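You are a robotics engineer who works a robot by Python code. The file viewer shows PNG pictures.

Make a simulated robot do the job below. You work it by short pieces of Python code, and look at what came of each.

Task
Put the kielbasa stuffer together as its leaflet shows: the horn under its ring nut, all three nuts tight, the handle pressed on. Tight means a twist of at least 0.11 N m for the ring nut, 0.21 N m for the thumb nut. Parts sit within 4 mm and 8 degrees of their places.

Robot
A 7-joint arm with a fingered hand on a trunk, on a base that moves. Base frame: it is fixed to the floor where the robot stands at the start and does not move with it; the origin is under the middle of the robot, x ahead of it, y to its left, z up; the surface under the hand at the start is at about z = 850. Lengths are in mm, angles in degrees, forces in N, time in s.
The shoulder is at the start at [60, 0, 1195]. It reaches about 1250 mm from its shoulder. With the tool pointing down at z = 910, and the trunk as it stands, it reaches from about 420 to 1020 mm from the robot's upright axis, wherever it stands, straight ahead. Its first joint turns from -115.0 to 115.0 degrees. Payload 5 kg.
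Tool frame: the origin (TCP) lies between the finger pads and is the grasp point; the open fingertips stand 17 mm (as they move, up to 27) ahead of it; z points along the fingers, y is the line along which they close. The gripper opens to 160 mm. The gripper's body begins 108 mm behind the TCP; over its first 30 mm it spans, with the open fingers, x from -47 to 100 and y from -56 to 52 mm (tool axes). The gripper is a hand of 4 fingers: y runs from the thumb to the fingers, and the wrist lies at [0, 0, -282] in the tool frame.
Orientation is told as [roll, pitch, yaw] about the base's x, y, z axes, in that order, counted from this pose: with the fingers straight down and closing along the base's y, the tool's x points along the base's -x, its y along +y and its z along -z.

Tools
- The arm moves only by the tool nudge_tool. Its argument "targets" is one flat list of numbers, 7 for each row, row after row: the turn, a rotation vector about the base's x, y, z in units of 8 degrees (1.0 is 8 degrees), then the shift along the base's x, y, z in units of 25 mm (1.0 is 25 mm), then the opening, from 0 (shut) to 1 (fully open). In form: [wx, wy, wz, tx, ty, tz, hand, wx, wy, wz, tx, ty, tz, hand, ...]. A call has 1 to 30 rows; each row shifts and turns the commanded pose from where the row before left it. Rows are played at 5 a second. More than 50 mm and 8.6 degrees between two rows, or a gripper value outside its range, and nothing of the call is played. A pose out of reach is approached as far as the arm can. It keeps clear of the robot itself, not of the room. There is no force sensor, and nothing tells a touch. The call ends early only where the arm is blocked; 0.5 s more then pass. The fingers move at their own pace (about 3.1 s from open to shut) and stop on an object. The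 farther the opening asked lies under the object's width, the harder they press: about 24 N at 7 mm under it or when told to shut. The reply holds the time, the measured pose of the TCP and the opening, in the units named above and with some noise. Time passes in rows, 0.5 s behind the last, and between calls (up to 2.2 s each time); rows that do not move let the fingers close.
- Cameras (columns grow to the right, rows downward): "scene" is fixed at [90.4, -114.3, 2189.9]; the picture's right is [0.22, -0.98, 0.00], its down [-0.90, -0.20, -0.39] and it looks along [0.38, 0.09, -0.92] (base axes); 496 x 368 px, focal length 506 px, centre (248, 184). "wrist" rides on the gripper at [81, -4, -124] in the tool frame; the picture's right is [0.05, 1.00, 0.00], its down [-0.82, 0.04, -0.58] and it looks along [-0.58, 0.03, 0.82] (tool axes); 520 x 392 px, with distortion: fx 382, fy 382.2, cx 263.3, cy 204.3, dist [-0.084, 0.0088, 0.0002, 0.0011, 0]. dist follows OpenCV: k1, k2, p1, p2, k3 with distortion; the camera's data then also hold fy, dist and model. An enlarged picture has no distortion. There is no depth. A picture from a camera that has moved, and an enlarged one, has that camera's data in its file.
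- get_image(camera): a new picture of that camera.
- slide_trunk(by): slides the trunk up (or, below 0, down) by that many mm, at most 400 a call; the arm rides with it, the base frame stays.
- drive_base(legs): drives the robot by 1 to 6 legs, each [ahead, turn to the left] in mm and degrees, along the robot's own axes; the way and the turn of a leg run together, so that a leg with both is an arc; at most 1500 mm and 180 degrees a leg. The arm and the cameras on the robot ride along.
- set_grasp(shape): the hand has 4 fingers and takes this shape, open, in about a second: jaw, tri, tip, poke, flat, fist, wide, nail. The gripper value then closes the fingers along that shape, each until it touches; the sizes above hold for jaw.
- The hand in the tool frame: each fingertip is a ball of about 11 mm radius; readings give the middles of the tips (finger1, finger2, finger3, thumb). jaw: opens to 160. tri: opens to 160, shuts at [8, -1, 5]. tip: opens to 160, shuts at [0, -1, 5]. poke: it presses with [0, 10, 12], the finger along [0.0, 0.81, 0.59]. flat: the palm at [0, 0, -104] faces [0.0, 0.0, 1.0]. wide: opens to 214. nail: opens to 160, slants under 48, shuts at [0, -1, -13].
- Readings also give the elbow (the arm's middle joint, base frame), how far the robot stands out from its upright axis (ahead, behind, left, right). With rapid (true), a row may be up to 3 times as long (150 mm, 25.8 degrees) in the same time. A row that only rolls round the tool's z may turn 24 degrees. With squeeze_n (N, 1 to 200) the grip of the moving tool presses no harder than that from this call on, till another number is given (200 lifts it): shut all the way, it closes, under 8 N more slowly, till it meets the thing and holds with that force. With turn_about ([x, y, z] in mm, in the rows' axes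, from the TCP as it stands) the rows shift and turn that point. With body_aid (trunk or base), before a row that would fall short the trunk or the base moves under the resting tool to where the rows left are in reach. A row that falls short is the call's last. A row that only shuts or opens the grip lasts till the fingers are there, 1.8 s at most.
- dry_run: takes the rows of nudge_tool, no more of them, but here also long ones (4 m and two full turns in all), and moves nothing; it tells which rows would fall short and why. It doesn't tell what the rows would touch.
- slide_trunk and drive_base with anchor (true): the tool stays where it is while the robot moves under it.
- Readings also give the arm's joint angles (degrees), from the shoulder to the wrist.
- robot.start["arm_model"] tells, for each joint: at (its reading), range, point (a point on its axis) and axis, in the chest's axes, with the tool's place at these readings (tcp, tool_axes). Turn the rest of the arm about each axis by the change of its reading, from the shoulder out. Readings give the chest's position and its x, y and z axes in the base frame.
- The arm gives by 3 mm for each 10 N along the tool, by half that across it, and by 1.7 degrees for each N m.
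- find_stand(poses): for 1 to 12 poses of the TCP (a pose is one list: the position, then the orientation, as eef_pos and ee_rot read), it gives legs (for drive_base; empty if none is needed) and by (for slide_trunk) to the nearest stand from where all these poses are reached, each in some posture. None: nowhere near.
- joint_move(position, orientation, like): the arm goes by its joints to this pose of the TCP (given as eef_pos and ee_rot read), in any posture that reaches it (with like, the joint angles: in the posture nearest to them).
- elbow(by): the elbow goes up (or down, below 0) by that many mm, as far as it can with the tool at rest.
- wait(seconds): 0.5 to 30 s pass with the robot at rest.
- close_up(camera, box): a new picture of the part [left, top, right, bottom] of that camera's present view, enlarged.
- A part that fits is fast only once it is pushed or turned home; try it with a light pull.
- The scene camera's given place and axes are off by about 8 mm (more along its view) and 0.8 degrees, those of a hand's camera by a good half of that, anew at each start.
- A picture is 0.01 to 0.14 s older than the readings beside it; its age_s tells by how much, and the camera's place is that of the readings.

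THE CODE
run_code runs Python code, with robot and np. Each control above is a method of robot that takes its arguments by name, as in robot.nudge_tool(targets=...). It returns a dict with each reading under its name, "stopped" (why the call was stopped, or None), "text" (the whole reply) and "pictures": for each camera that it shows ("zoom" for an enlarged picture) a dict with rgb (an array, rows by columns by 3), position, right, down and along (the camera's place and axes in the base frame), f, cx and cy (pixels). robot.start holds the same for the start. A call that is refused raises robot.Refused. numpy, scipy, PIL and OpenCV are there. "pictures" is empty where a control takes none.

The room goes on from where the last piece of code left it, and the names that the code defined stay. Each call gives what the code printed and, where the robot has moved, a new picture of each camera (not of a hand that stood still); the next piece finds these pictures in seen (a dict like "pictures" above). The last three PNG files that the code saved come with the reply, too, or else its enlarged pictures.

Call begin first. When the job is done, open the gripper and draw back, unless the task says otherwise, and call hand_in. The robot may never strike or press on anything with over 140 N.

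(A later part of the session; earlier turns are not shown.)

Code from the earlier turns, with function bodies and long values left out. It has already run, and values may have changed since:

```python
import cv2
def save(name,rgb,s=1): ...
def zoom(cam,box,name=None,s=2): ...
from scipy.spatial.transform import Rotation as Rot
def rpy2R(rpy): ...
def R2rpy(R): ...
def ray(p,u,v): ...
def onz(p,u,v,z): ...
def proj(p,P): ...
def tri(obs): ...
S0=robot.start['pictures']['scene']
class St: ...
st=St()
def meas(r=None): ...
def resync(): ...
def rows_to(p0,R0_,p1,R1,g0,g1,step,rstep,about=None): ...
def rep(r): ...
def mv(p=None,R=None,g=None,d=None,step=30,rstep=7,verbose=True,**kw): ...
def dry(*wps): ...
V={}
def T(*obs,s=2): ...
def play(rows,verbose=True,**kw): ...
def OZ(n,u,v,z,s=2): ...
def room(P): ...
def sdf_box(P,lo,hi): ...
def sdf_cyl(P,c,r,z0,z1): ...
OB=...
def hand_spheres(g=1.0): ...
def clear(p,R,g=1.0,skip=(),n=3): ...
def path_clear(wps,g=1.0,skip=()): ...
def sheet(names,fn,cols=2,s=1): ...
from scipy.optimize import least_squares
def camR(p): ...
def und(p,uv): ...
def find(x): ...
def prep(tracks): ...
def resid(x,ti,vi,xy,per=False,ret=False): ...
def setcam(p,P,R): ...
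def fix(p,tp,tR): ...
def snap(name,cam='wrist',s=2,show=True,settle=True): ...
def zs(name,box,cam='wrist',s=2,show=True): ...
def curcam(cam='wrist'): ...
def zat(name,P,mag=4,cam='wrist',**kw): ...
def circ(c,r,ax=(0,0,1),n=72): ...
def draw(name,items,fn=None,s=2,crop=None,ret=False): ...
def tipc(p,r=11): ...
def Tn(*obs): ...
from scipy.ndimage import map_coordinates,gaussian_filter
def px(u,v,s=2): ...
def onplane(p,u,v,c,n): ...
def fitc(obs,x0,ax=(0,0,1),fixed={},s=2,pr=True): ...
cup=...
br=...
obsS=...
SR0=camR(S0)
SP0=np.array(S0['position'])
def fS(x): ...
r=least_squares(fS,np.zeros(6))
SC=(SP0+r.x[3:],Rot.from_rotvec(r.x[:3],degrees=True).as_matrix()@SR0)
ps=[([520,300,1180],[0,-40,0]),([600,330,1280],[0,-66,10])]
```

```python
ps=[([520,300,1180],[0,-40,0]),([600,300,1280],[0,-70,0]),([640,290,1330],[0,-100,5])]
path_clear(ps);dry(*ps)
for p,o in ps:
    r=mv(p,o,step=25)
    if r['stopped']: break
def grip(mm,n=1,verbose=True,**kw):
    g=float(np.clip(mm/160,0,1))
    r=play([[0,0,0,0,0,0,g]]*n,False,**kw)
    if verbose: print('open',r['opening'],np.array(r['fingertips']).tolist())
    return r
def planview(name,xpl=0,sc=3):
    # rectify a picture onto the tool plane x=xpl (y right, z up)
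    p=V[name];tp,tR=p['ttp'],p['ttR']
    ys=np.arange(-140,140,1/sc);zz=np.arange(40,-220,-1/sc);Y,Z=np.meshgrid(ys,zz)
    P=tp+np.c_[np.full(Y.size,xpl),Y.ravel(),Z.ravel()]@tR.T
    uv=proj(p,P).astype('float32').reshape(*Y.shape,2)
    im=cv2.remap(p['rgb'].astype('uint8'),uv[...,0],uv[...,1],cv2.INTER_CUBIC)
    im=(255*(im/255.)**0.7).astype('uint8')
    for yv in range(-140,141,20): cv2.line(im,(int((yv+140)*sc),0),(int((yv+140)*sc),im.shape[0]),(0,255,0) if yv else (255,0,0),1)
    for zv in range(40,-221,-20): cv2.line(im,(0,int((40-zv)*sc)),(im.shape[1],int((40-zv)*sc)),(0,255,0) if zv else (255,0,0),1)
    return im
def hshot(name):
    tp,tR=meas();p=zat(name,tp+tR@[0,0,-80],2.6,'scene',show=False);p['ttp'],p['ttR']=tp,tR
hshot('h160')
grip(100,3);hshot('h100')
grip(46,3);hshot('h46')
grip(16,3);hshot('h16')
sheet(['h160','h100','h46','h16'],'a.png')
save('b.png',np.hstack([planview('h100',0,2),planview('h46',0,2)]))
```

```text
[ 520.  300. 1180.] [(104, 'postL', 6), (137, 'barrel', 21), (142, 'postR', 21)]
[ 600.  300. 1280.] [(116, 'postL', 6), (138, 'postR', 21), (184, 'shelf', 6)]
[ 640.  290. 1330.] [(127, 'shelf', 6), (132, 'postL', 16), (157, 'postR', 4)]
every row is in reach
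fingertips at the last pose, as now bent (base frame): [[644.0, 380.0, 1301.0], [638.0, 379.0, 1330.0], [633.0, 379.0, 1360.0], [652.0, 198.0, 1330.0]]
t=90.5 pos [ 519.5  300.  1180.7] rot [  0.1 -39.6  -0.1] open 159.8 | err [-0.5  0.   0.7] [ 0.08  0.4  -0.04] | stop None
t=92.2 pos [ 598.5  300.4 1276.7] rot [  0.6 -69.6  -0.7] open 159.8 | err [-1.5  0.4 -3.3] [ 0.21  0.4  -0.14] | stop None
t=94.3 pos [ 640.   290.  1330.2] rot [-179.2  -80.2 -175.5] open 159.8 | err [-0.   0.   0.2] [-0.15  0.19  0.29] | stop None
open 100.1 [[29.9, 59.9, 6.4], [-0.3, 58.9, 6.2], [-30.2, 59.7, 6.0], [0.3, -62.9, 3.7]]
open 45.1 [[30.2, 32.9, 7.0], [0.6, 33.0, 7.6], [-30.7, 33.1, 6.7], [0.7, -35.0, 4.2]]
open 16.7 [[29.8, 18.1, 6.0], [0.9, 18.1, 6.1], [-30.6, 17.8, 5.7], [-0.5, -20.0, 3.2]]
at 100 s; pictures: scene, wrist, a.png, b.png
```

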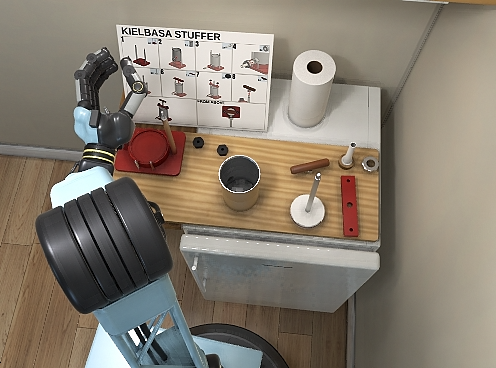

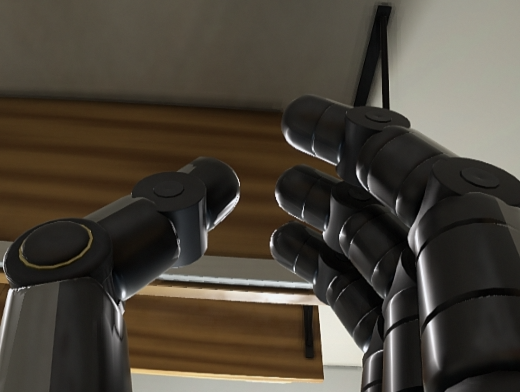

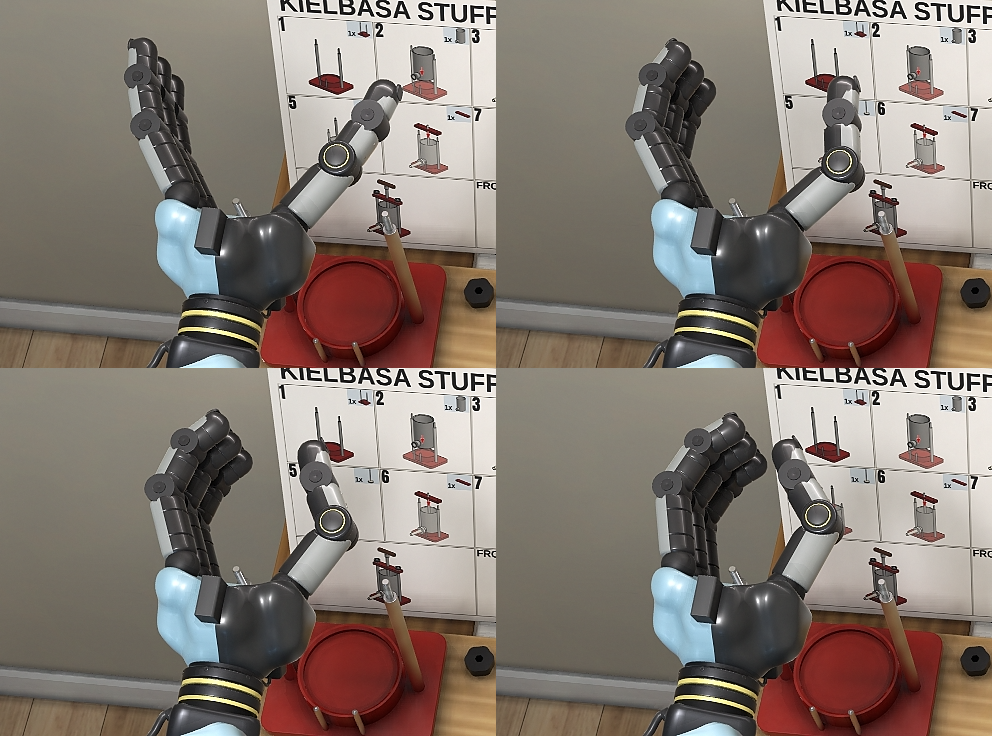

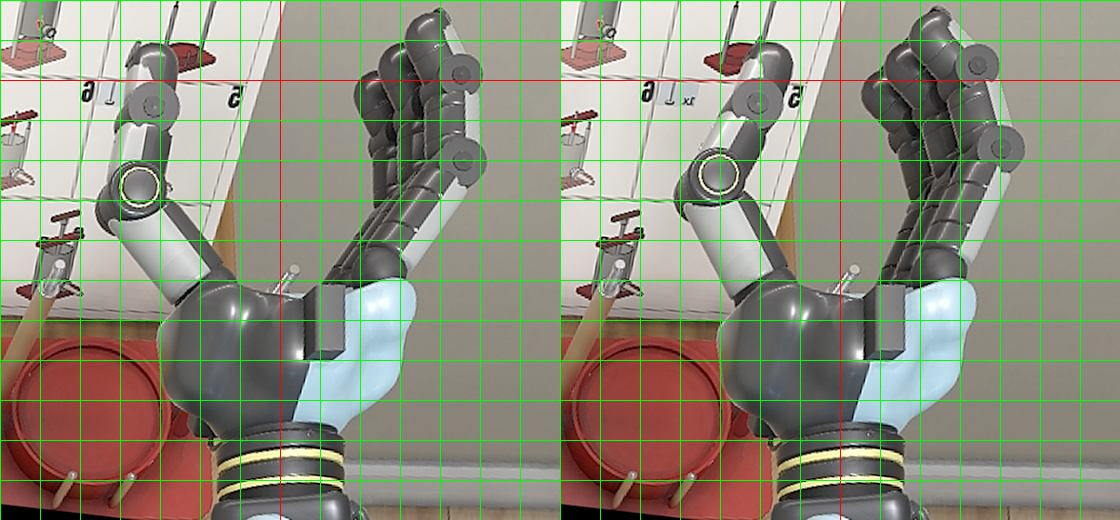

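```python
snap('u5',show=False,settle=False)
for u,v in [(323,382),(110,369),(310,357),(300,285)]: print(room(onz(V['u5'],u,v,1508)),end='')
print(tri([(V['u5'],385,7),(V['u4'],365,109),(V['u3'],461,111)]), tri([(V['u5'],310,357),(V['u4'],371,351)]))
ims=[]
for sh in ['tri','tip','nail']:
    st.last=robot.set_grasp(shape=sh);st.g=1.0;print(sh,st.last['opening'],st.last['fingertips'])
    grip(46,3);hshot('h'+sh);snap('w'+sh,show=False,settle=False)
    grip(18,3)
sheet(['htri','htip','hnail'],'a.png');sheet(['wtri','wtip','wnail'],'b.png')
```

```text
[[ 659.8   274.61 1508.  ]][[ 660.17  117.55 1508.  ]][[ 678.58  265.99 1508.  ]][[ 743.66  260.89 1508.  ]](array([ 991.78,  463.92, 1360.04]), [6.47, 3.64, 3.35]) (array([ 522.04,  297.77, 1232.28]), [22.22, 22.22])
tri 159.8 [[30.2, 88.9, 6.4], [-0.1, 88.4, 7.0], [-30.3, 114.7, -7.1], [-0.1, -87.2, 5.5]]
open 46.1 [[30.7, 33.3, 5.1], [-0.2, 33.3, 5.9], [-29.8, 124.9, -14.7], [0.2, -36.3, 2.9]]
open 17.8 [[29.8, 18.9, 5.5], [-0.8, 18.9, 6.8], [-29.8, 124.9, -14.7], [0.3, -22.1, 3.9]]
tip 160.0 [[29.6, 115.3, -6.8], [-0.1, 88.1, 7.0], [-29.8, 124.9, -14.7], [-0.1, -87.3, 7.2]]
open 44.8 [[29.5, 124.2, -13.7], [-0.1, 33.7, 5.7], [-29.9, 124.8, -13.8], [-0.1, -35.0, 3.8]]
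open 17.4 [[29.5, 118.4, -8.5], [-0.1, 19.2, 6.3], [-29.9, 121.7, -13.7], [-0.6, -20.2, 4.7]]
nail 159.8 [[30.8, 116.2, -8.2], [1.2, 88.5, 7.1], [-29.9, 121.7, -13.7], [0.3, -88.2, 5.3]]
open 47.5 [[29.6, 124.0, -15.4], [-0.3, 33.1, -12.0], [-29.6, 124.8, -13.9], [-0.3, -34.7, -13.9]]
open 17.5 [[29.6, 124.0, -15.4], [-0.4, 19.1, -12.2], [-29.9, 124.9, -14.8], [0.2, -22.2, -14.3]]
at 118 s; pictures: scene, wrist, a.png, b.png
```

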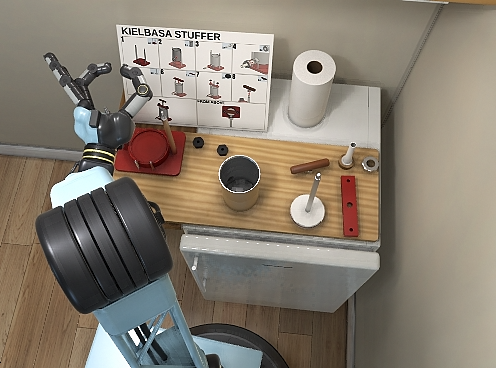

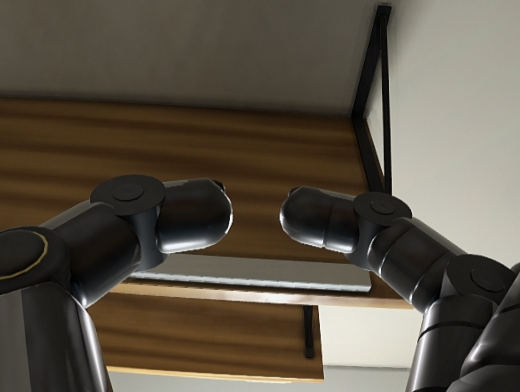

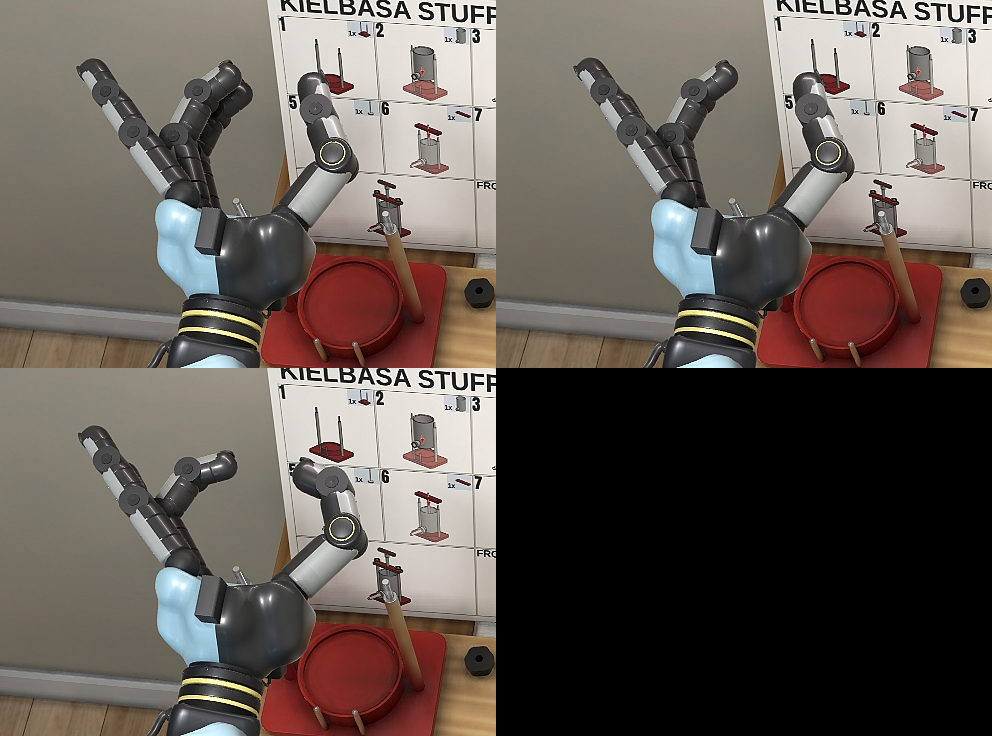

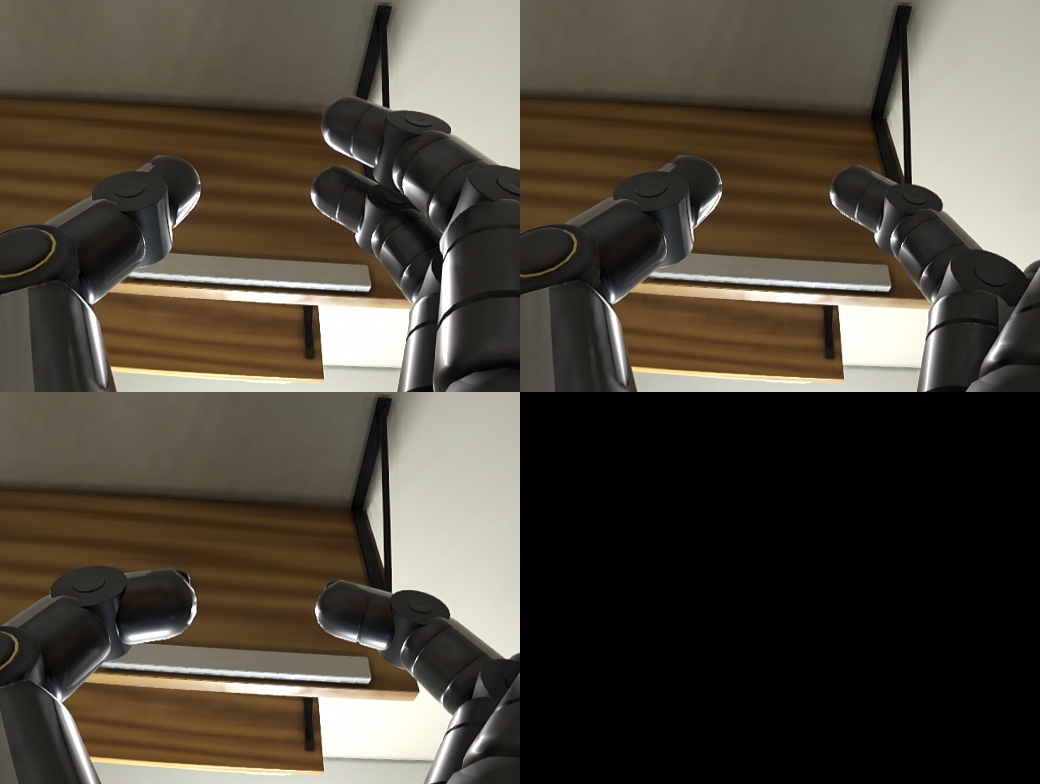

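```python
st.last=robot.set_grasp(shape='jaw');st.g=1.0
def hand_spheres(g=1.0,shape='jaw'):
    S=[[0,0,-282,58],[0,0,-235,45],[0,0,-195,36],[0,0,-140,60],[82,-4,-130,24],[55,-4,-130,24]]
    w=11+80*g
    for x in (-30,0,30):
        if (shape=='tri' and x==-30) or (shape=='tip' and x!=0): S+=[[x,125,-14,12],[x,106,-36,13],[x,85,-60,14],[x,62,-85,14],[x,40,-108,18]]
        else: S+=[[x,w,6,11],[x,min(w+17,0.72*w+29),-14,13],[x,0.45*w+43,-55,13],[x,0.22*w+42,-82,14],[x,40,-108,18]]
    S+=[[0,-w-2,4,12.5],[0,-(0.72*w+20),-19,14],[0,-(0.28*w+55),-57,17],[0,-(0.14*w+48),-80,17],[0,-38,-108,22]]
    return np.array(S,float)
st.shape='jaw'
def clear(p,R,g=1.0,skip=(),n=3):
    R=np.array(R,float); R=rpy2R(R) if R.shape==(3,) else R
    S=hand_spheres(g,st.shape);P=np.array(p,float)+S[:,:3]@R.T
    out=[]
    for k,f in OB.items():
        if k in skip: continue
        d=f(P)-S[:,3];i=d.argmin();out.append((round(float(d[i])),k,int(i)))
    return sorted(out)[:n]
OB['postR']=lambda P:sdf_cyl(P,(668.9,238.9),7,850,1108);OB['postL']=lambda P:sdf_cyl(P,(652.7,381.5),7,850,1108)
ps=[([600,290,1270],[0,-65,0]),([530,200,1180],[0,-15,-10]),([586.8,26.1,1090],[0,0,-41.4])]
path_clear(ps);dry(*ps,([586.8,26.1,1003],[0,0,-41.4]),([586.8,26.1,1090],[0,0,-41.4]),([530,160,1090],[0,0,30]),([530,295,1090],[0,0,96.5]),([660.6,310.2,1090],[0,0,96.5]),([660.6,310.2,1035],[0,0,96.5]))
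for p,o in ps:
    r=mv(p,o,step=25)
    if r['stopped']: break
p=snap('t',show=False)
draw('t',[circ([586.8,26.1,1017],52.1)])
```

```text
[ 600.  290. 1270.] [(128, 'shelf', 6), (131, 'postL', 16), (159, 'postR', 4)]
[ 530.  200. 1180.] [(111, 'postR', 6), (125, 'postL', 16), (156, 'barrel', 21)]
[ 586.8   26.1 1090. ] [(57, 'postR', 6), (66, 'barrel', 11), (111, 'plunger', 21)]
every row is in reach
fingertips at the last pose, as now bent (base frame): [[574.0, 270.0, 1028.0], [572.0, 300.0, 1027.0], [567.0, 329.0, 1028.0], [749.0, 320.0, 1028.0]]
t=121.0 pos [ 598.4  290.7 1269.2] rot [ -0.7 -65.    0.8] open 159.4 | err [-1.6  0.7 -0.8] [-0.3  -0.    0.17] | stop None
t=123.0 pos [ 527.9  197.6 1180.6] rot [  0.1 -15.  -10.2] open 159.4 | err [-2.1 -2.4  0.6] [ 0.1  -0.02 -0.17] | stop None
t=125.8 pos [ 586.5   27.2 1090.4] rot [ -0.3   0.  -41.2] open 159.4 | err [-0.3  1.1  0.4] [-0.23  0.2   0.2 ] | stop None
at 126 s; pictures: scene, wrist, t.png
```

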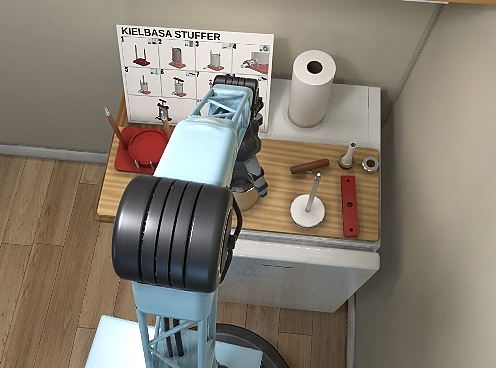

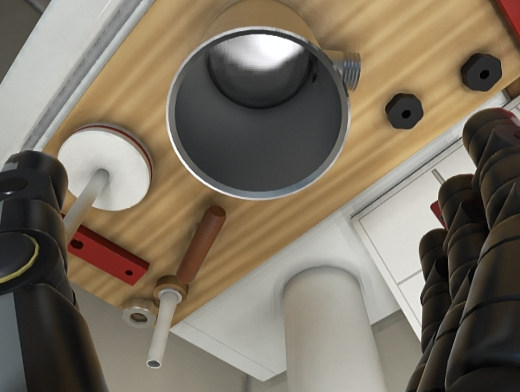

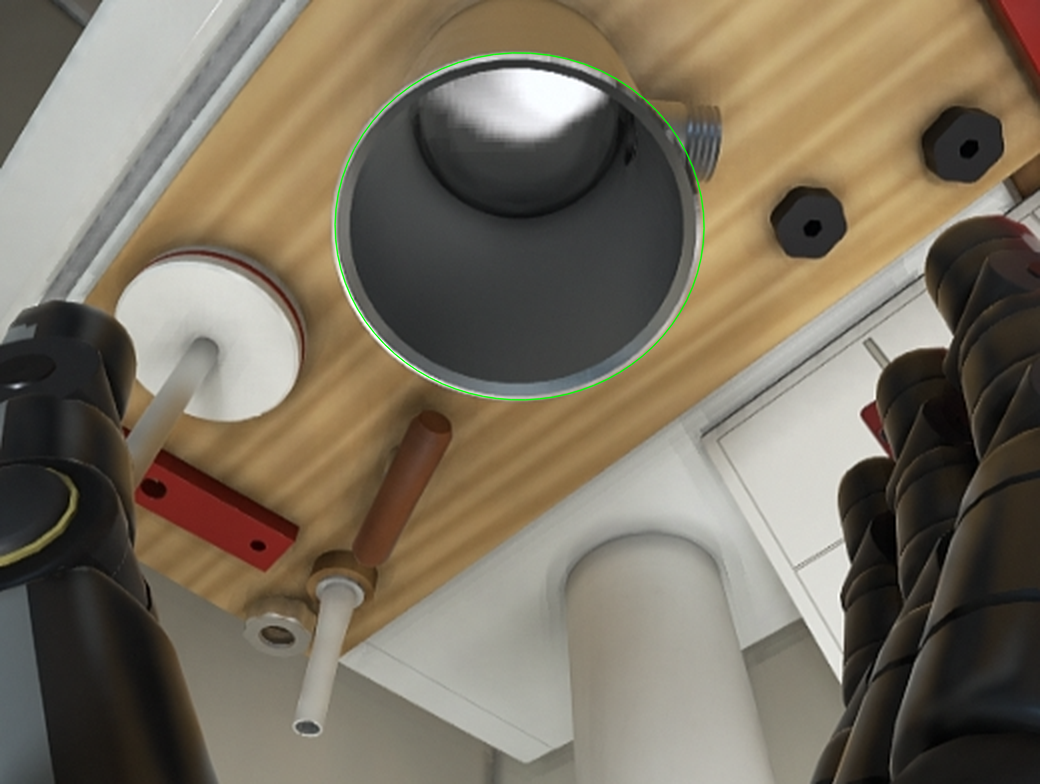

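```python
r=mv([586.5,25.6,1002],g=130/160,step=15)
grip(112,2)
r=grip(0,2,squeeze_n=24)
p=snap('g1',show=False);print(p['tp'],R2rpy(p['tR']))
draw('g1',[circ([586.8,26.1,1017],52.1)]+tipc(p))
```

```text
t=128.0 pos [ 587.2   26.5 1001.1] rot [ -0.3   0.  -41.2] open 131.1 | err [ 0.7  0.9 -0.9] [-0.23  0.2   0.2 ] | stop None
open 110.3 [[30.3, 66.0, 6.2], [0.3, 65.4, 5.7], [-29.9, 66.8, 6.2], [0.0, -70.4, 4.0]]
open 20.6 [[30.1, 13.2, 7.6], [-1.1, 12.1, 5.8], [-30.5, 26.3, 7.6], [0.8, -28.6, 5.4]]
[ 587.25   25.92 1001.05] [ -0.17  -0.13 -41.18]
at 134 s; pictures: scene, wrist, g1.png
```

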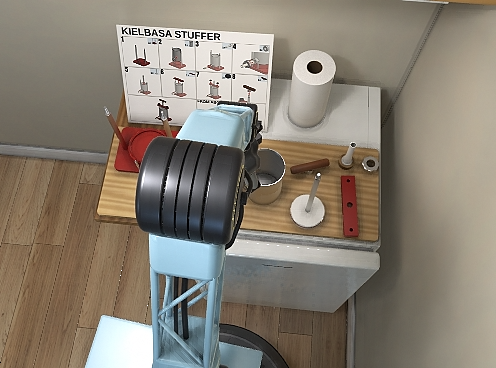

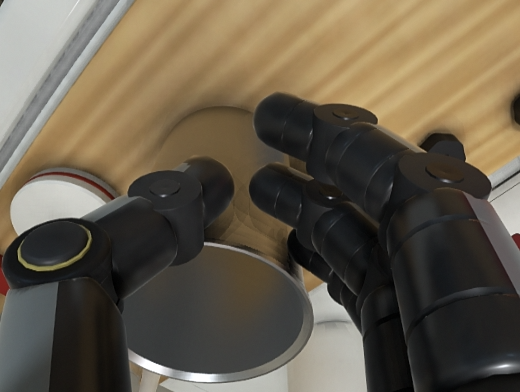

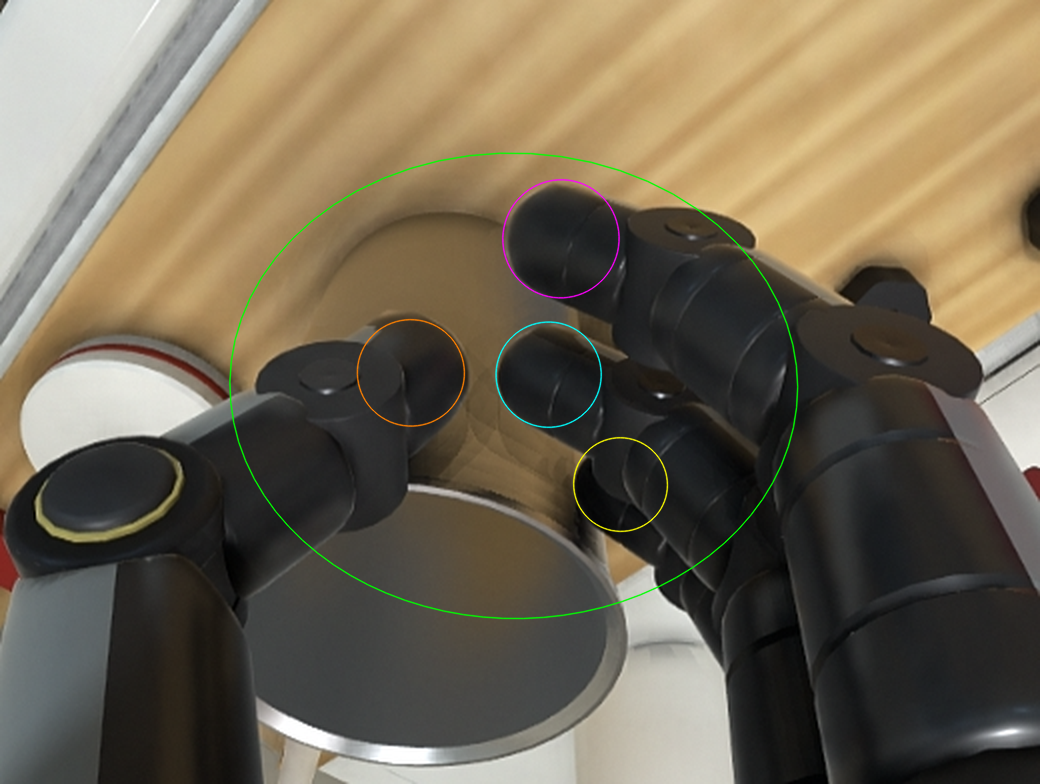

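```python
b=fitc([('g1',[(628,640),(420,765),(420,486),(540,522),(280,725),(560,725)])],[640,-30,1017,52.1],fixed={2:1017,3:52.1})
OB['barrel']=lambda P:sdf_cyl(P,b[:2],53,850,1017)
tp,tR=meas();print(tR.T@(b[:3]-tp))
r=mv(d=tR@[15,0,0],g=20/160,step=5)
r=mv(d=[0,0,100],step=15)
grip(160,2)
p=snap('t')
```

```text
[ 621.27  -33.5  1017.     52.1 ] rms 1.17
[-65.24 -22.98 -15.41]
t=135.4 pos [ 574.9   36.5 1001.1] rot [ -0.2  -0.1 -41.1] open 19.2 | err [-0.31  1.02 -0.87] [-0.22  0.06  0.3 ] | stop None
t=137.3 pos [ 577.5   35.9 1101.5] rot [ -0.1  -0.1 -41.2] open 19.4 | err [ 2.29  0.42 -0.47] [-0.14 -0.01  0.2 ] | stop None
open 160.1 [[29.5, 90.0, 6.2], [0.0, 91.2, 6.0], [-29.5, 89.9, 6.8], [0.5, -92.8, 3.9]]
at 141 s; pictures: scene, wrist, t.png
```

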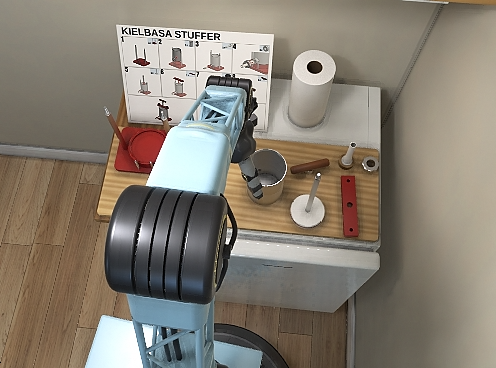

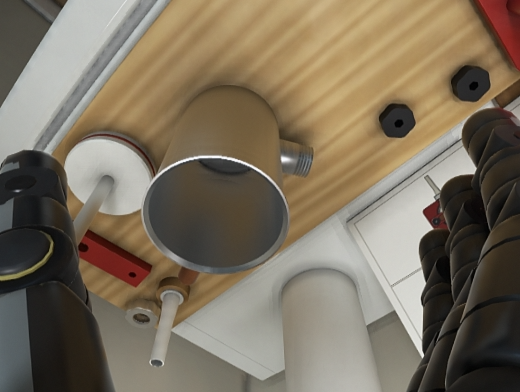

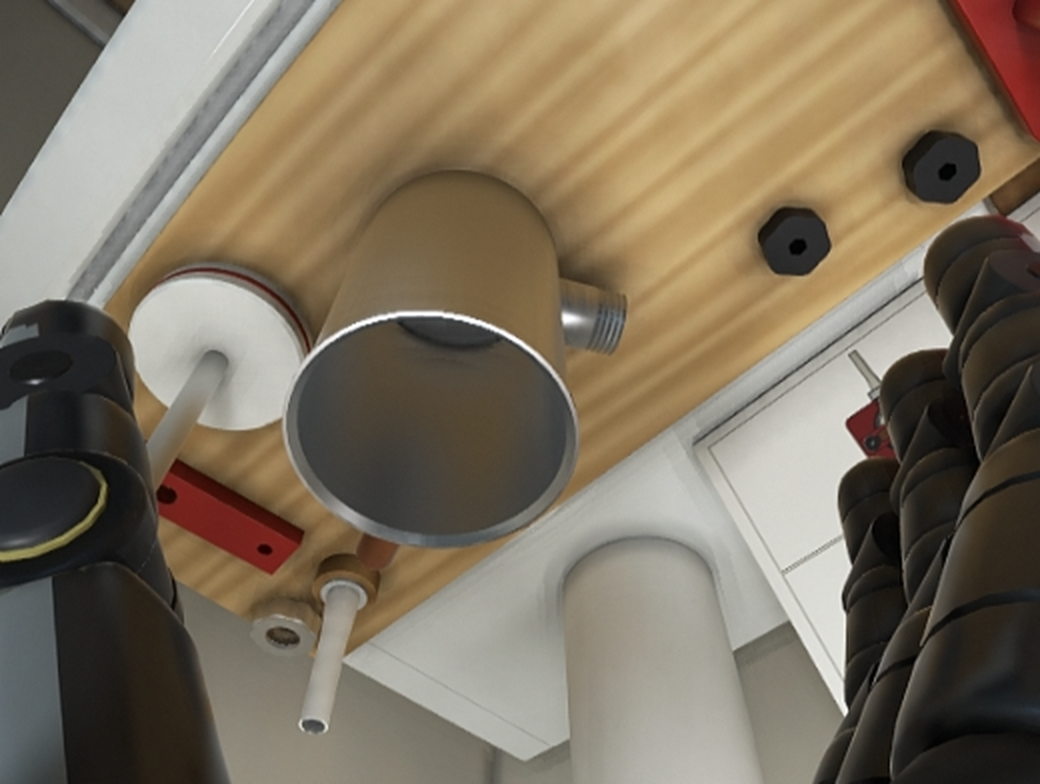

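```python
b=fitc([('t',[(283,420),(578,435),(432,312),(435,548),(330,510),(540,515)])],[621,-33,1017,52.1],fixed={2:1017,3:52.1})
o=OZ('t',621,322,891.3);print(o,np.degrees(np.arctan2(*(o-b[:3])[1::-1])),np.linalg.norm((o-b[:3])[:2]))
V['t1']=V['t']
ps=[([b[0]+10,b[1]+5,1100],[0,0,-54])]
path_clear(ps);r=mv(*ps[0],step=15)
p=snap('t')
zat('t2',o,4)
```

```text
[ 618.04  -37.13 1017.     52.1 ] rms 0.25
[684.16  14.89 891.3 ] 38.19060470749722 84.12738064923897
[ 628.04  -32.13 1100.  ] [(61, 'plunger', 21), (72, 'barrel', 21), (93, 'shelf', 0)]
t=142.2 pos [ 628.1  -32.  1100.7] rot [ -0.1   0.  -54.1] open 160.1 | err [0.06 0.13 0.7 ] [-0.06  0.08 -0.1 ] | stop None
at 143 s; pictures: scene, wrist, t.png, t2.png
```

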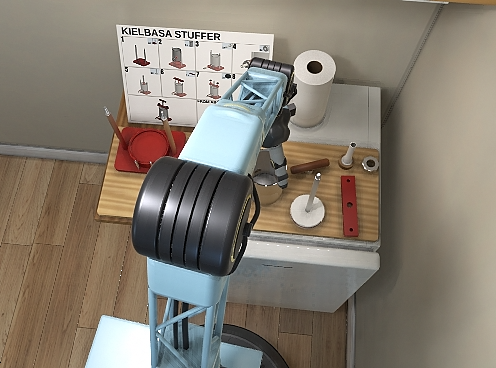

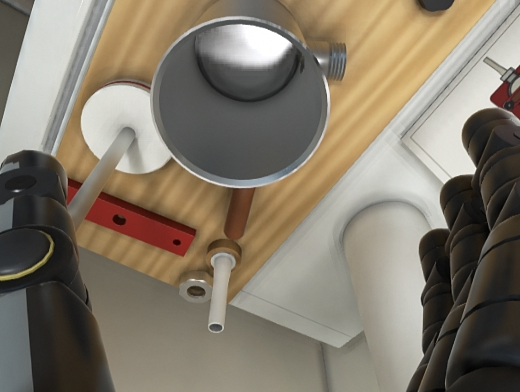

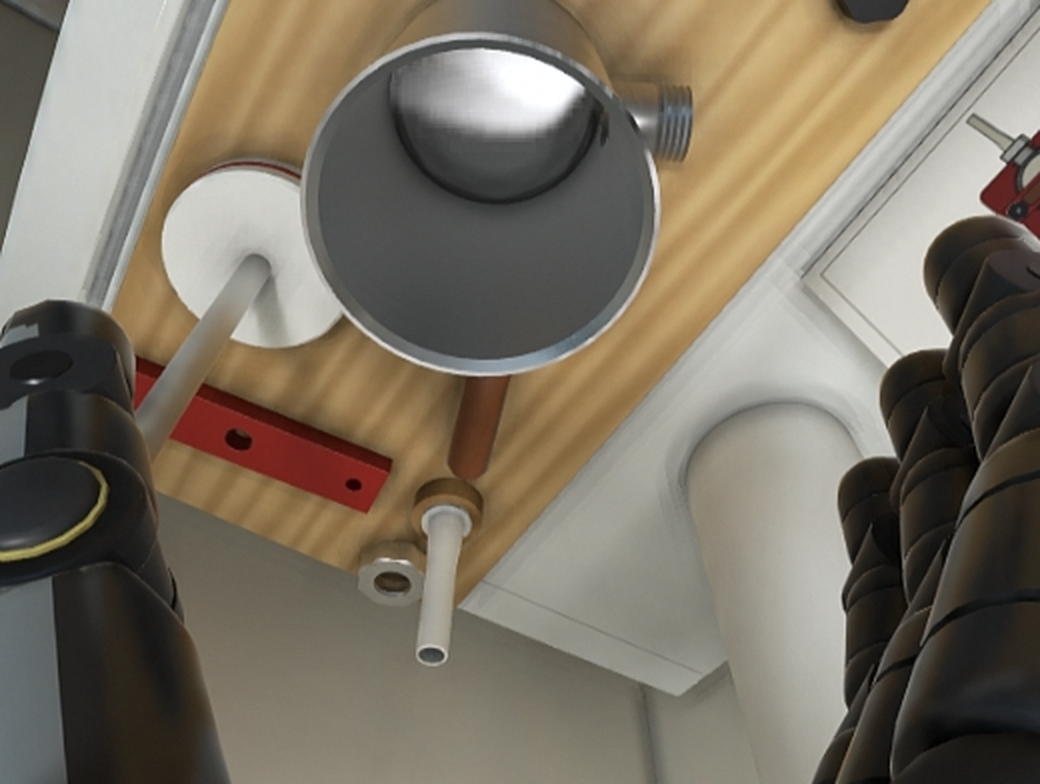

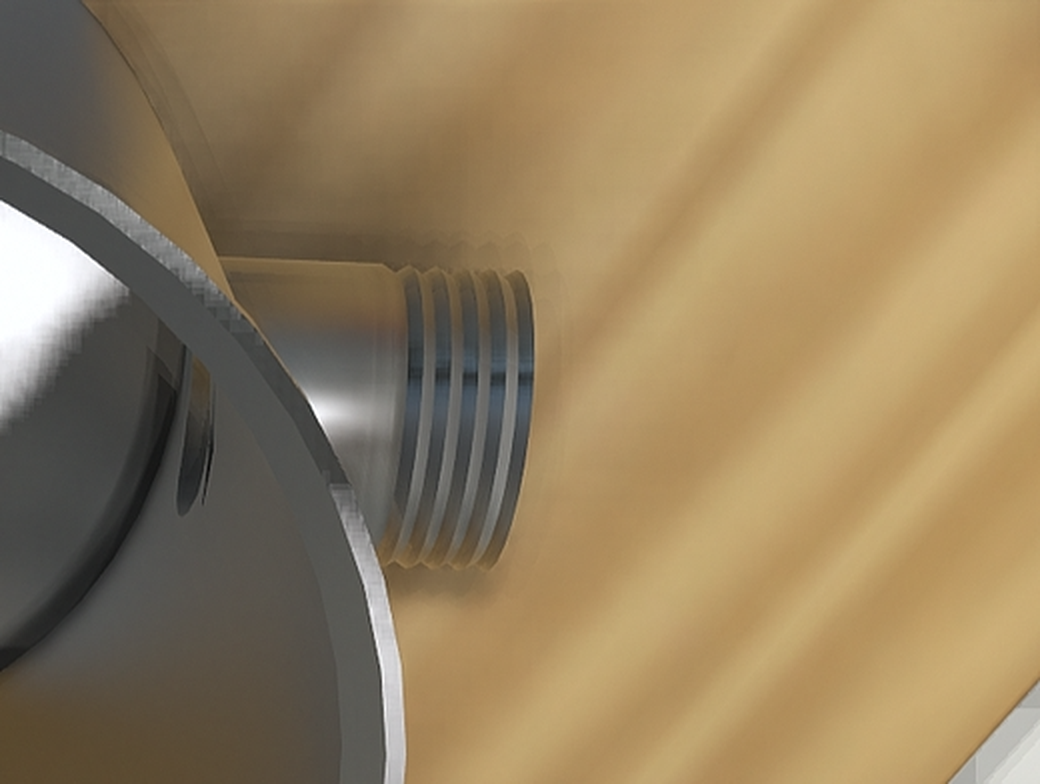

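```python
b=fitc([('t',[(300,205),(660,208),(480,33),(482,376),(350,325),(610,328)]),('t1',[(283,420),(578,435),(432,312),(435,548),(330,510),(540,515)])],[618,-37,1017,52.1],fixed={2:1017})
o=OZ('t2',503,420,891.3);ang=np.degrees(np.arctan2(*(o-b[:3])[1::-1]));print(o,ang,np.linalg.norm((o-b[:3])[:2]))
yaw=ang-90
r=mv([b[0],b[1],1060],[0,0,yaw],g=130/160,step=15)
def servo(P,R=None,tol=0.6,n=2):
    # correct the commanded pose so that the measured one (eef and camera readings) meets P
    for i in range(n):
        p=snap('_',show=False);e=np.array(P,float)-p['tp']
        if np.linalg.norm(e)<tol: break
        mv(d=e,verbose=False)
    return e
r=mv([b[0],b[1],1002],step=15)
p=snap('t',show=False);print('barrel in tool',p['tR'].T@(b[:3]-p['tp']))
for w in (108,103,99):
    grip(w,2);snap('g%d'%w,show=False)
sheet(['t','g108','g103','g99'],'a.png')
```

```text
[ 618.47  -36.88 1017.     52.13] rms 0.49
[684.79  13.63 891.3 ] 37.29008336990777 83.36221623182934
t=143.7 pos [ 619.8  -35.6 1059.9] rot [ -0.3   0.2 -52.7] open 134.0 | err [ 1.33  1.28 -0.1 ] [-0.02  0.36  0.01] | stop None
t=145.0 pos [ 619.4  -37.  1001.4] rot [ -0.3   0.2 -52.7] open 128.0 | err [ 0.93 -0.12 -0.6 ] [-0.02  0.36  0.01] | stop None
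barrel in tool [  0.58  -0.9  -14.4 ]
open 107.3 [[30.2, 63.6, 6.1], [-0.3, 63.9, 5.6], [-29.3, 63.6, 5.6], [0.1, -67.2, 4.6]]
open 102.0 [[29.3, 61.1, 6.1], [0.0, 61.8, 6.3], [-29.8, 60.7, 5.8], [0.3, -63.3, 4.0]]
open 100.0 [[30.4, 60.0, 6.9], [0.2, 61.5, 6.1], [-30.3, 60.5, 7.0], [0.0, -63.2, 4.0]]
at 150 s; pictures: scene, wrist, a.png
```

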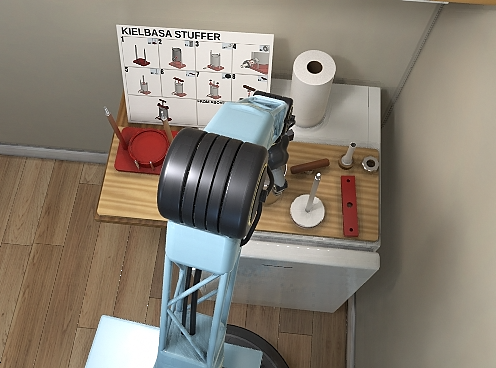

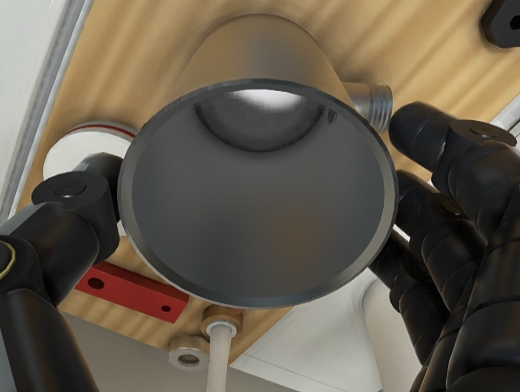

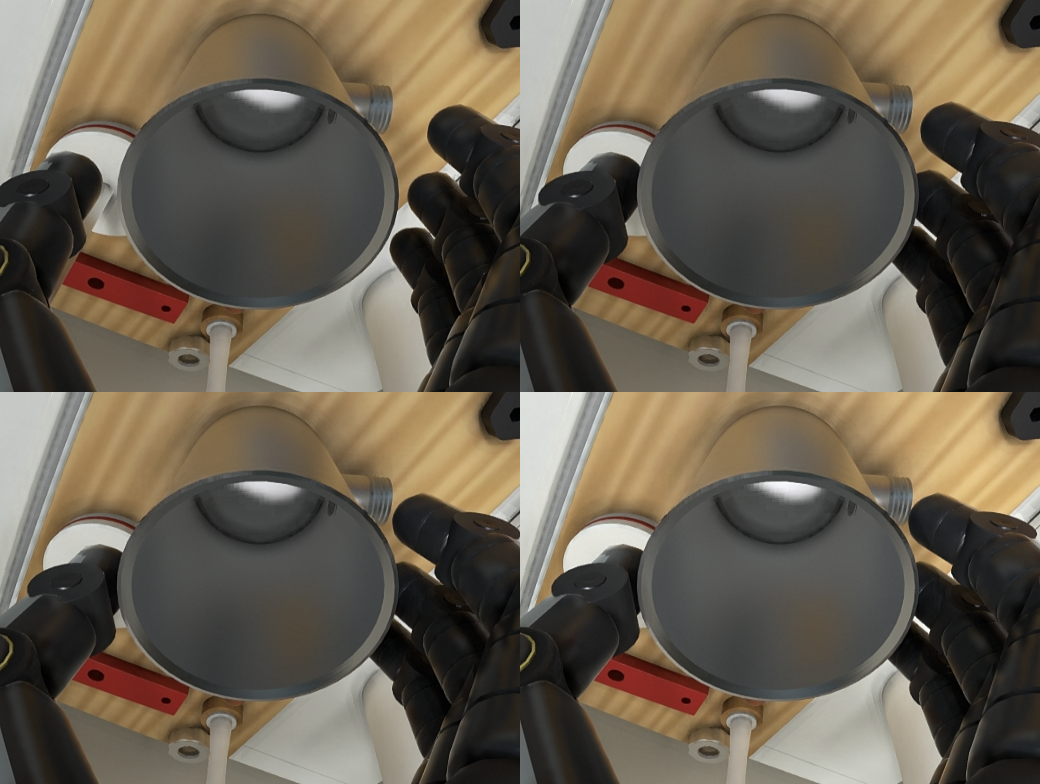

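```python
grip(95.5,2);snap('ga',show=False)
st.last=robot.wait(seconds=3);print(st.last['opening'],st.last['fingertips']);snap('gb',show=False)
sheet(['ga','gb'],'a.png')
```

```text
open 92.4 [[29.7, 54.7, 6.1], [0.2, 61.5, 6.1], [-30.0, 53.9, 7.2], [0.0, -60.3, 4.1]]
94.8 [[29.9, 55.5, 6.2], [0.2, 61.5, 6.1], [-30.0, 57.5, 7.1], [0.5, -60.6, 3.9]]
at 155 s; pictures: scene, wrist, a.png
```

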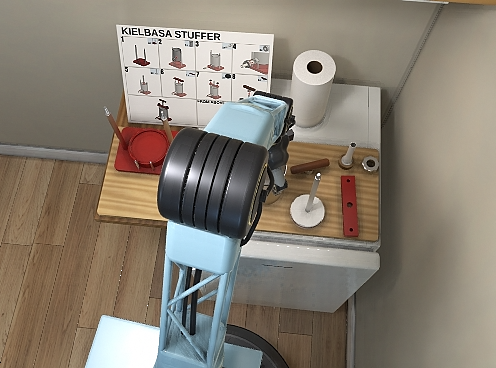

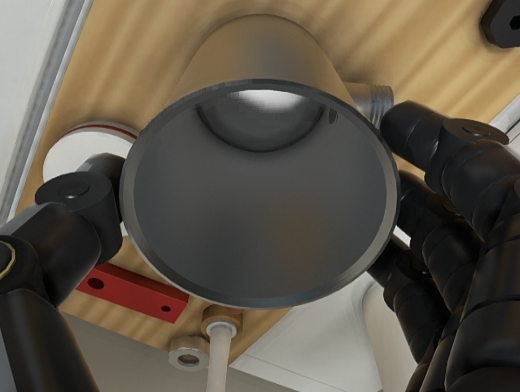

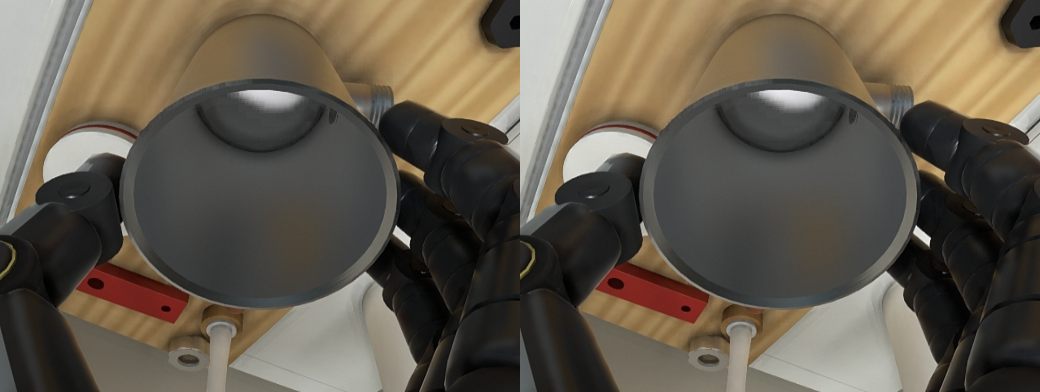

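```python
def edge_pts(name,C,w=4,pol=0,sig=0.8,thr=4,chan=None):
    p=V[name];im=p['rgb'].astype(float);g=gaussian_filter(im.mean(2) if chan is None else im@np.array(chan),sig)
    uv=proj(p,C);tg=np.gradient(uv,axis=0);tg/=np.linalg.norm(tg,axis=1)[:,None];nr=np.c_[tg[:,1],-tg[:,0]]
    nr*=np.sign(((uv-uv.mean(0))*nr).sum(1))[:,None];ts=np.arange(-w,w+.01,.25);out=[]
    for q,n in zip(uv,nr):
        if not(3<q[0]<im.shape[1]-3 and 3<q[1]<im.shape[0]-3): continue
        S=q+ts[:,None]*n;v=map_coordinates(g,[S[:,1],S[:,0]],order=1,mode='nearest');d=np.gradient(v)*4
        d=np.abs(d) if pol==0 else d*pol;i=d.argmax()
        if d[i]>thr and 0<i<len(ts)-1: out.append(S[i])
    return out
r=mv(d=[0,0,12],step=3)
print(r['fingertips']);snap('gc',show=False)
st.last=robot.wait(seconds=2);print(st.last['opening'],st.last['fingertips']);snap('gd',show=False)
sheet(['gb','gc','gd'],'a.png')
```

```text
t=156.6 pos [ 619.4  -37.7 1013.9] rot [ -0.3   0.2 -52.7] open 95.0 | err [ 0.93 -0.82 -0.1 ] [-0.02  0.36  0.01] | stop None
[[29.9, 55.5, 6.2], [-0.6, 61.6, 6.2], [-30.0, 57.5, 7.1], [0.0, -62.4, 4.6]]
95.0 [[29.9, 55.5, 6.2], [-0.6, 61.6, 6.2], [-30.0, 57.5, 7.1], [0.0, -62.4, 4.6]]
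at 160 s; pictures: scene, wrist, a.png
```

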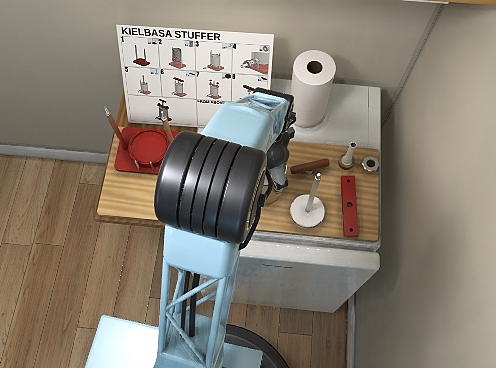

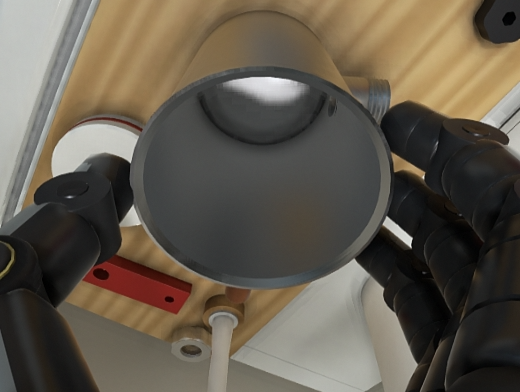

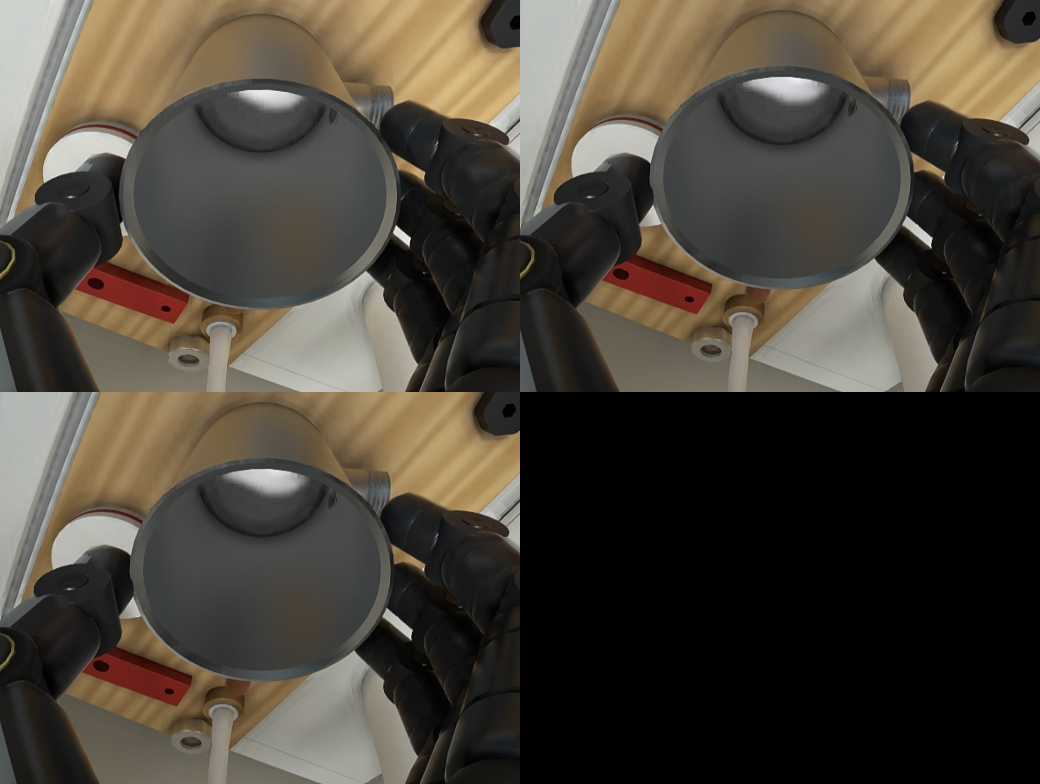

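```python
grip(110,2)
r=mv(d=[0,0,-14],step=4)
grip(100,2)
grip(92,2);snap('ga',show=False)
st.last=robot.wait(seconds=2);print(st.last['opening'],st.last['fingertips']);snap('gb',show=False)
sheet(['ga','gb'],'a.png')
```

```text
open 110.2 [[30.6, 66.0, 6.0], [0.5, 65.7, 5.6], [-30.4, 64.7, 6.0], [0.5, -68.1, 3.8]]
t=162.3 pos [618.7 -36.1 999.4] rot [ -0.3   0.2 -52.7] open 110.3 | err [ 0.23  0.78 -0.6 ] [-0.02  0.36  0.01] | stop None
open 100.0 [[30.0, 60.8, 5.9], [0.1, 61.6, 5.7], [-29.9, 59.6, 7.6], [-0.3, -63.7, 4.4]]
open 90.4 [[30.1, 53.4, 6.3], [0.1, 61.3, 5.4], [-30.3, 54.6, 6.5], [0.4, -57.4, 4.8]]
92.6 [[30.2, 54.3, 6.1], [0.1, 61.3, 5.4], [-30.0, 56.2, 5.7], [0.4, -59.5, 4.5]]
at 168 s; pictures: scene, wrist, a.png
```

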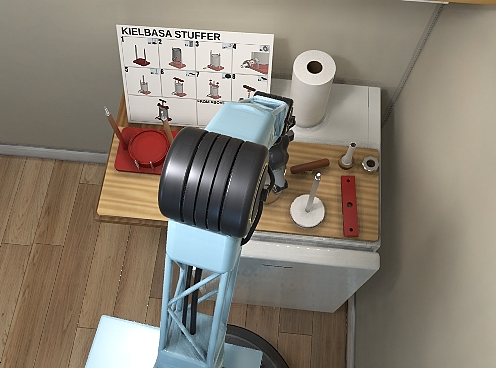

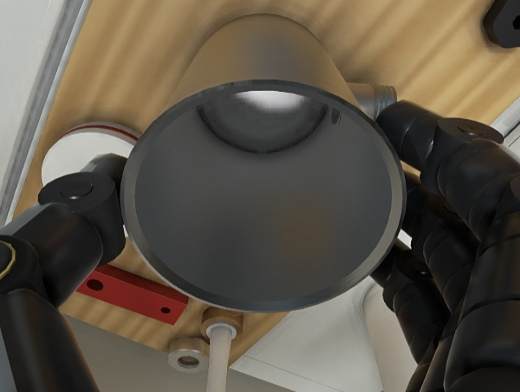

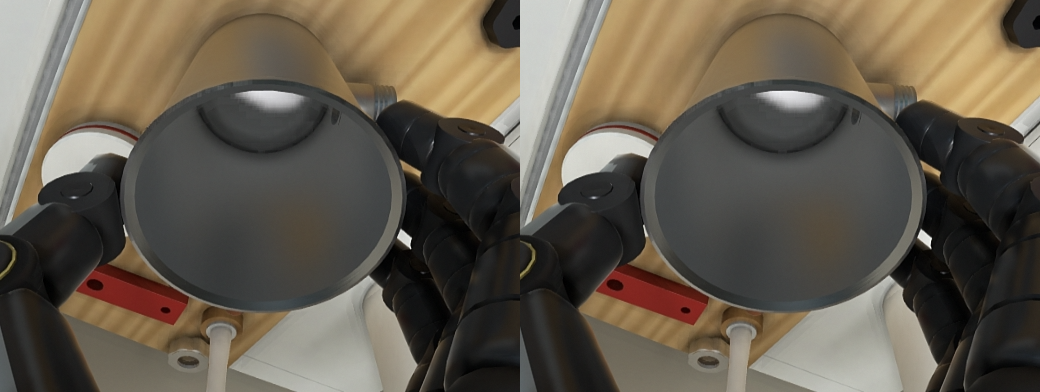

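```python
def rimfit(name,c0,r0=52.1,w=5):
    x=np.r_[c0,r0]
    for ww in (w,2):
        C=circ(x[:3],x[3],(0,0,1),90);pts=edge_pts(name,C,ww)
        x=fitc([(name,pts)],x,fixed={3:r0},s=1,pr=False)
    p=V[name];print(name,'rim',x[:3],'in tool',p['tR'].T@(x[:3]-p['tp']));return x
rimfit('gb',b[:3])
grip(87,2);snap('ga',show=False)
st.last=robot.wait(seconds=2);print(st.last['opening'],st.last['fingertips']);snap('gc',show=False)
sheet(['ga','gc'],'a.png');rimfit('gc',b[:3])
```

```text
gb rim [ 619.8   -35.99 1016.12] in tool [ -0.77   1.3  -16.8 ]
open 89.0 [[29.7, 53.8, 6.4], [0.1, 61.3, 5.4], [-29.4, 52.9, 6.2], [-0.3, -57.9, 3.7]]
89.0 [[29.7, 53.8, 6.4], [0.1, 61.3, 5.4], [-29.4, 52.9, 6.2], [-0.3, -57.9, 3.7]]
gc rim [ 619.81  -35.94 1015.98] in tool [ -0.71   1.48 -16.71]
at 172 s; pictures: scene, wrist, a.png
```

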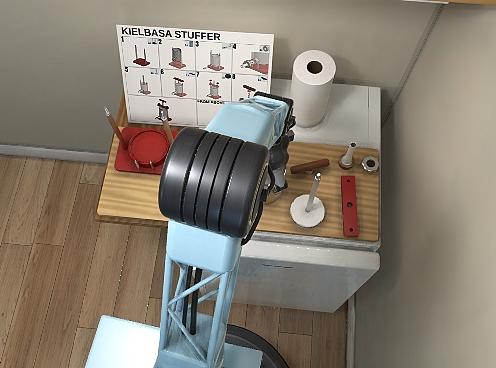

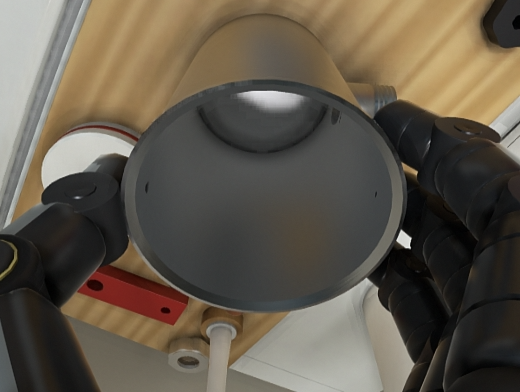

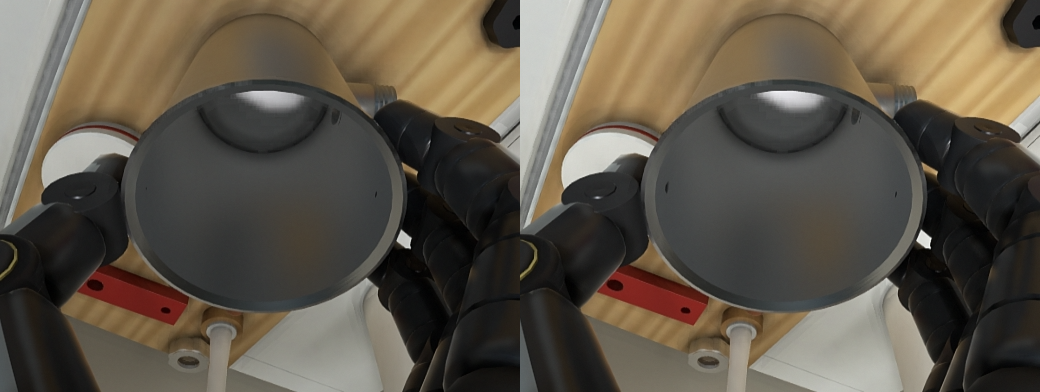

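```python
r=mv(d=[0,0,10],step=2.5)
print(r['fingertips']);p=snap('gd',show=False);rimfit('gd',b[:3]+[0,0,8],w=10)
st.last=robot.wait(seconds=3);print(st.last['opening'],st.last['fingertips']);snap('ge',show=False);rimfit('ge',b[:3]+[0,0,8],w=10)
sheet(['gc','gd','ge'],'a.png')
```

```text
t=173.6 pos [ 618.7  -37.4 1011. ] rot [ -0.3   0.2 -52.7] open 90.7 | err [ 0.23 -0.52  1.  ] [-0.02  0.36  0.01] | stop None
[[29.8, 51.3, 6.1], [-0.1, 60.3, 7.1], [-29.4, 52.9, 6.2], [-0.3, -57.9, 3.7]]
gd rim [ 620.86  -36.63 1021.03] in tool [ -0.95   1.56 -11.31]
89.5 [[29.8, 51.3, 6.1], [-0.1, 60.3, 7.1], [-29.7, 52.6, 6.0], [0.6, -58.1, 4.2]]
ge rim [ 620.83  -36.81 1020.85] in tool [ -1.1    1.45 -11.17]
at 178 s; pictures: scene, wrist, a.png
```

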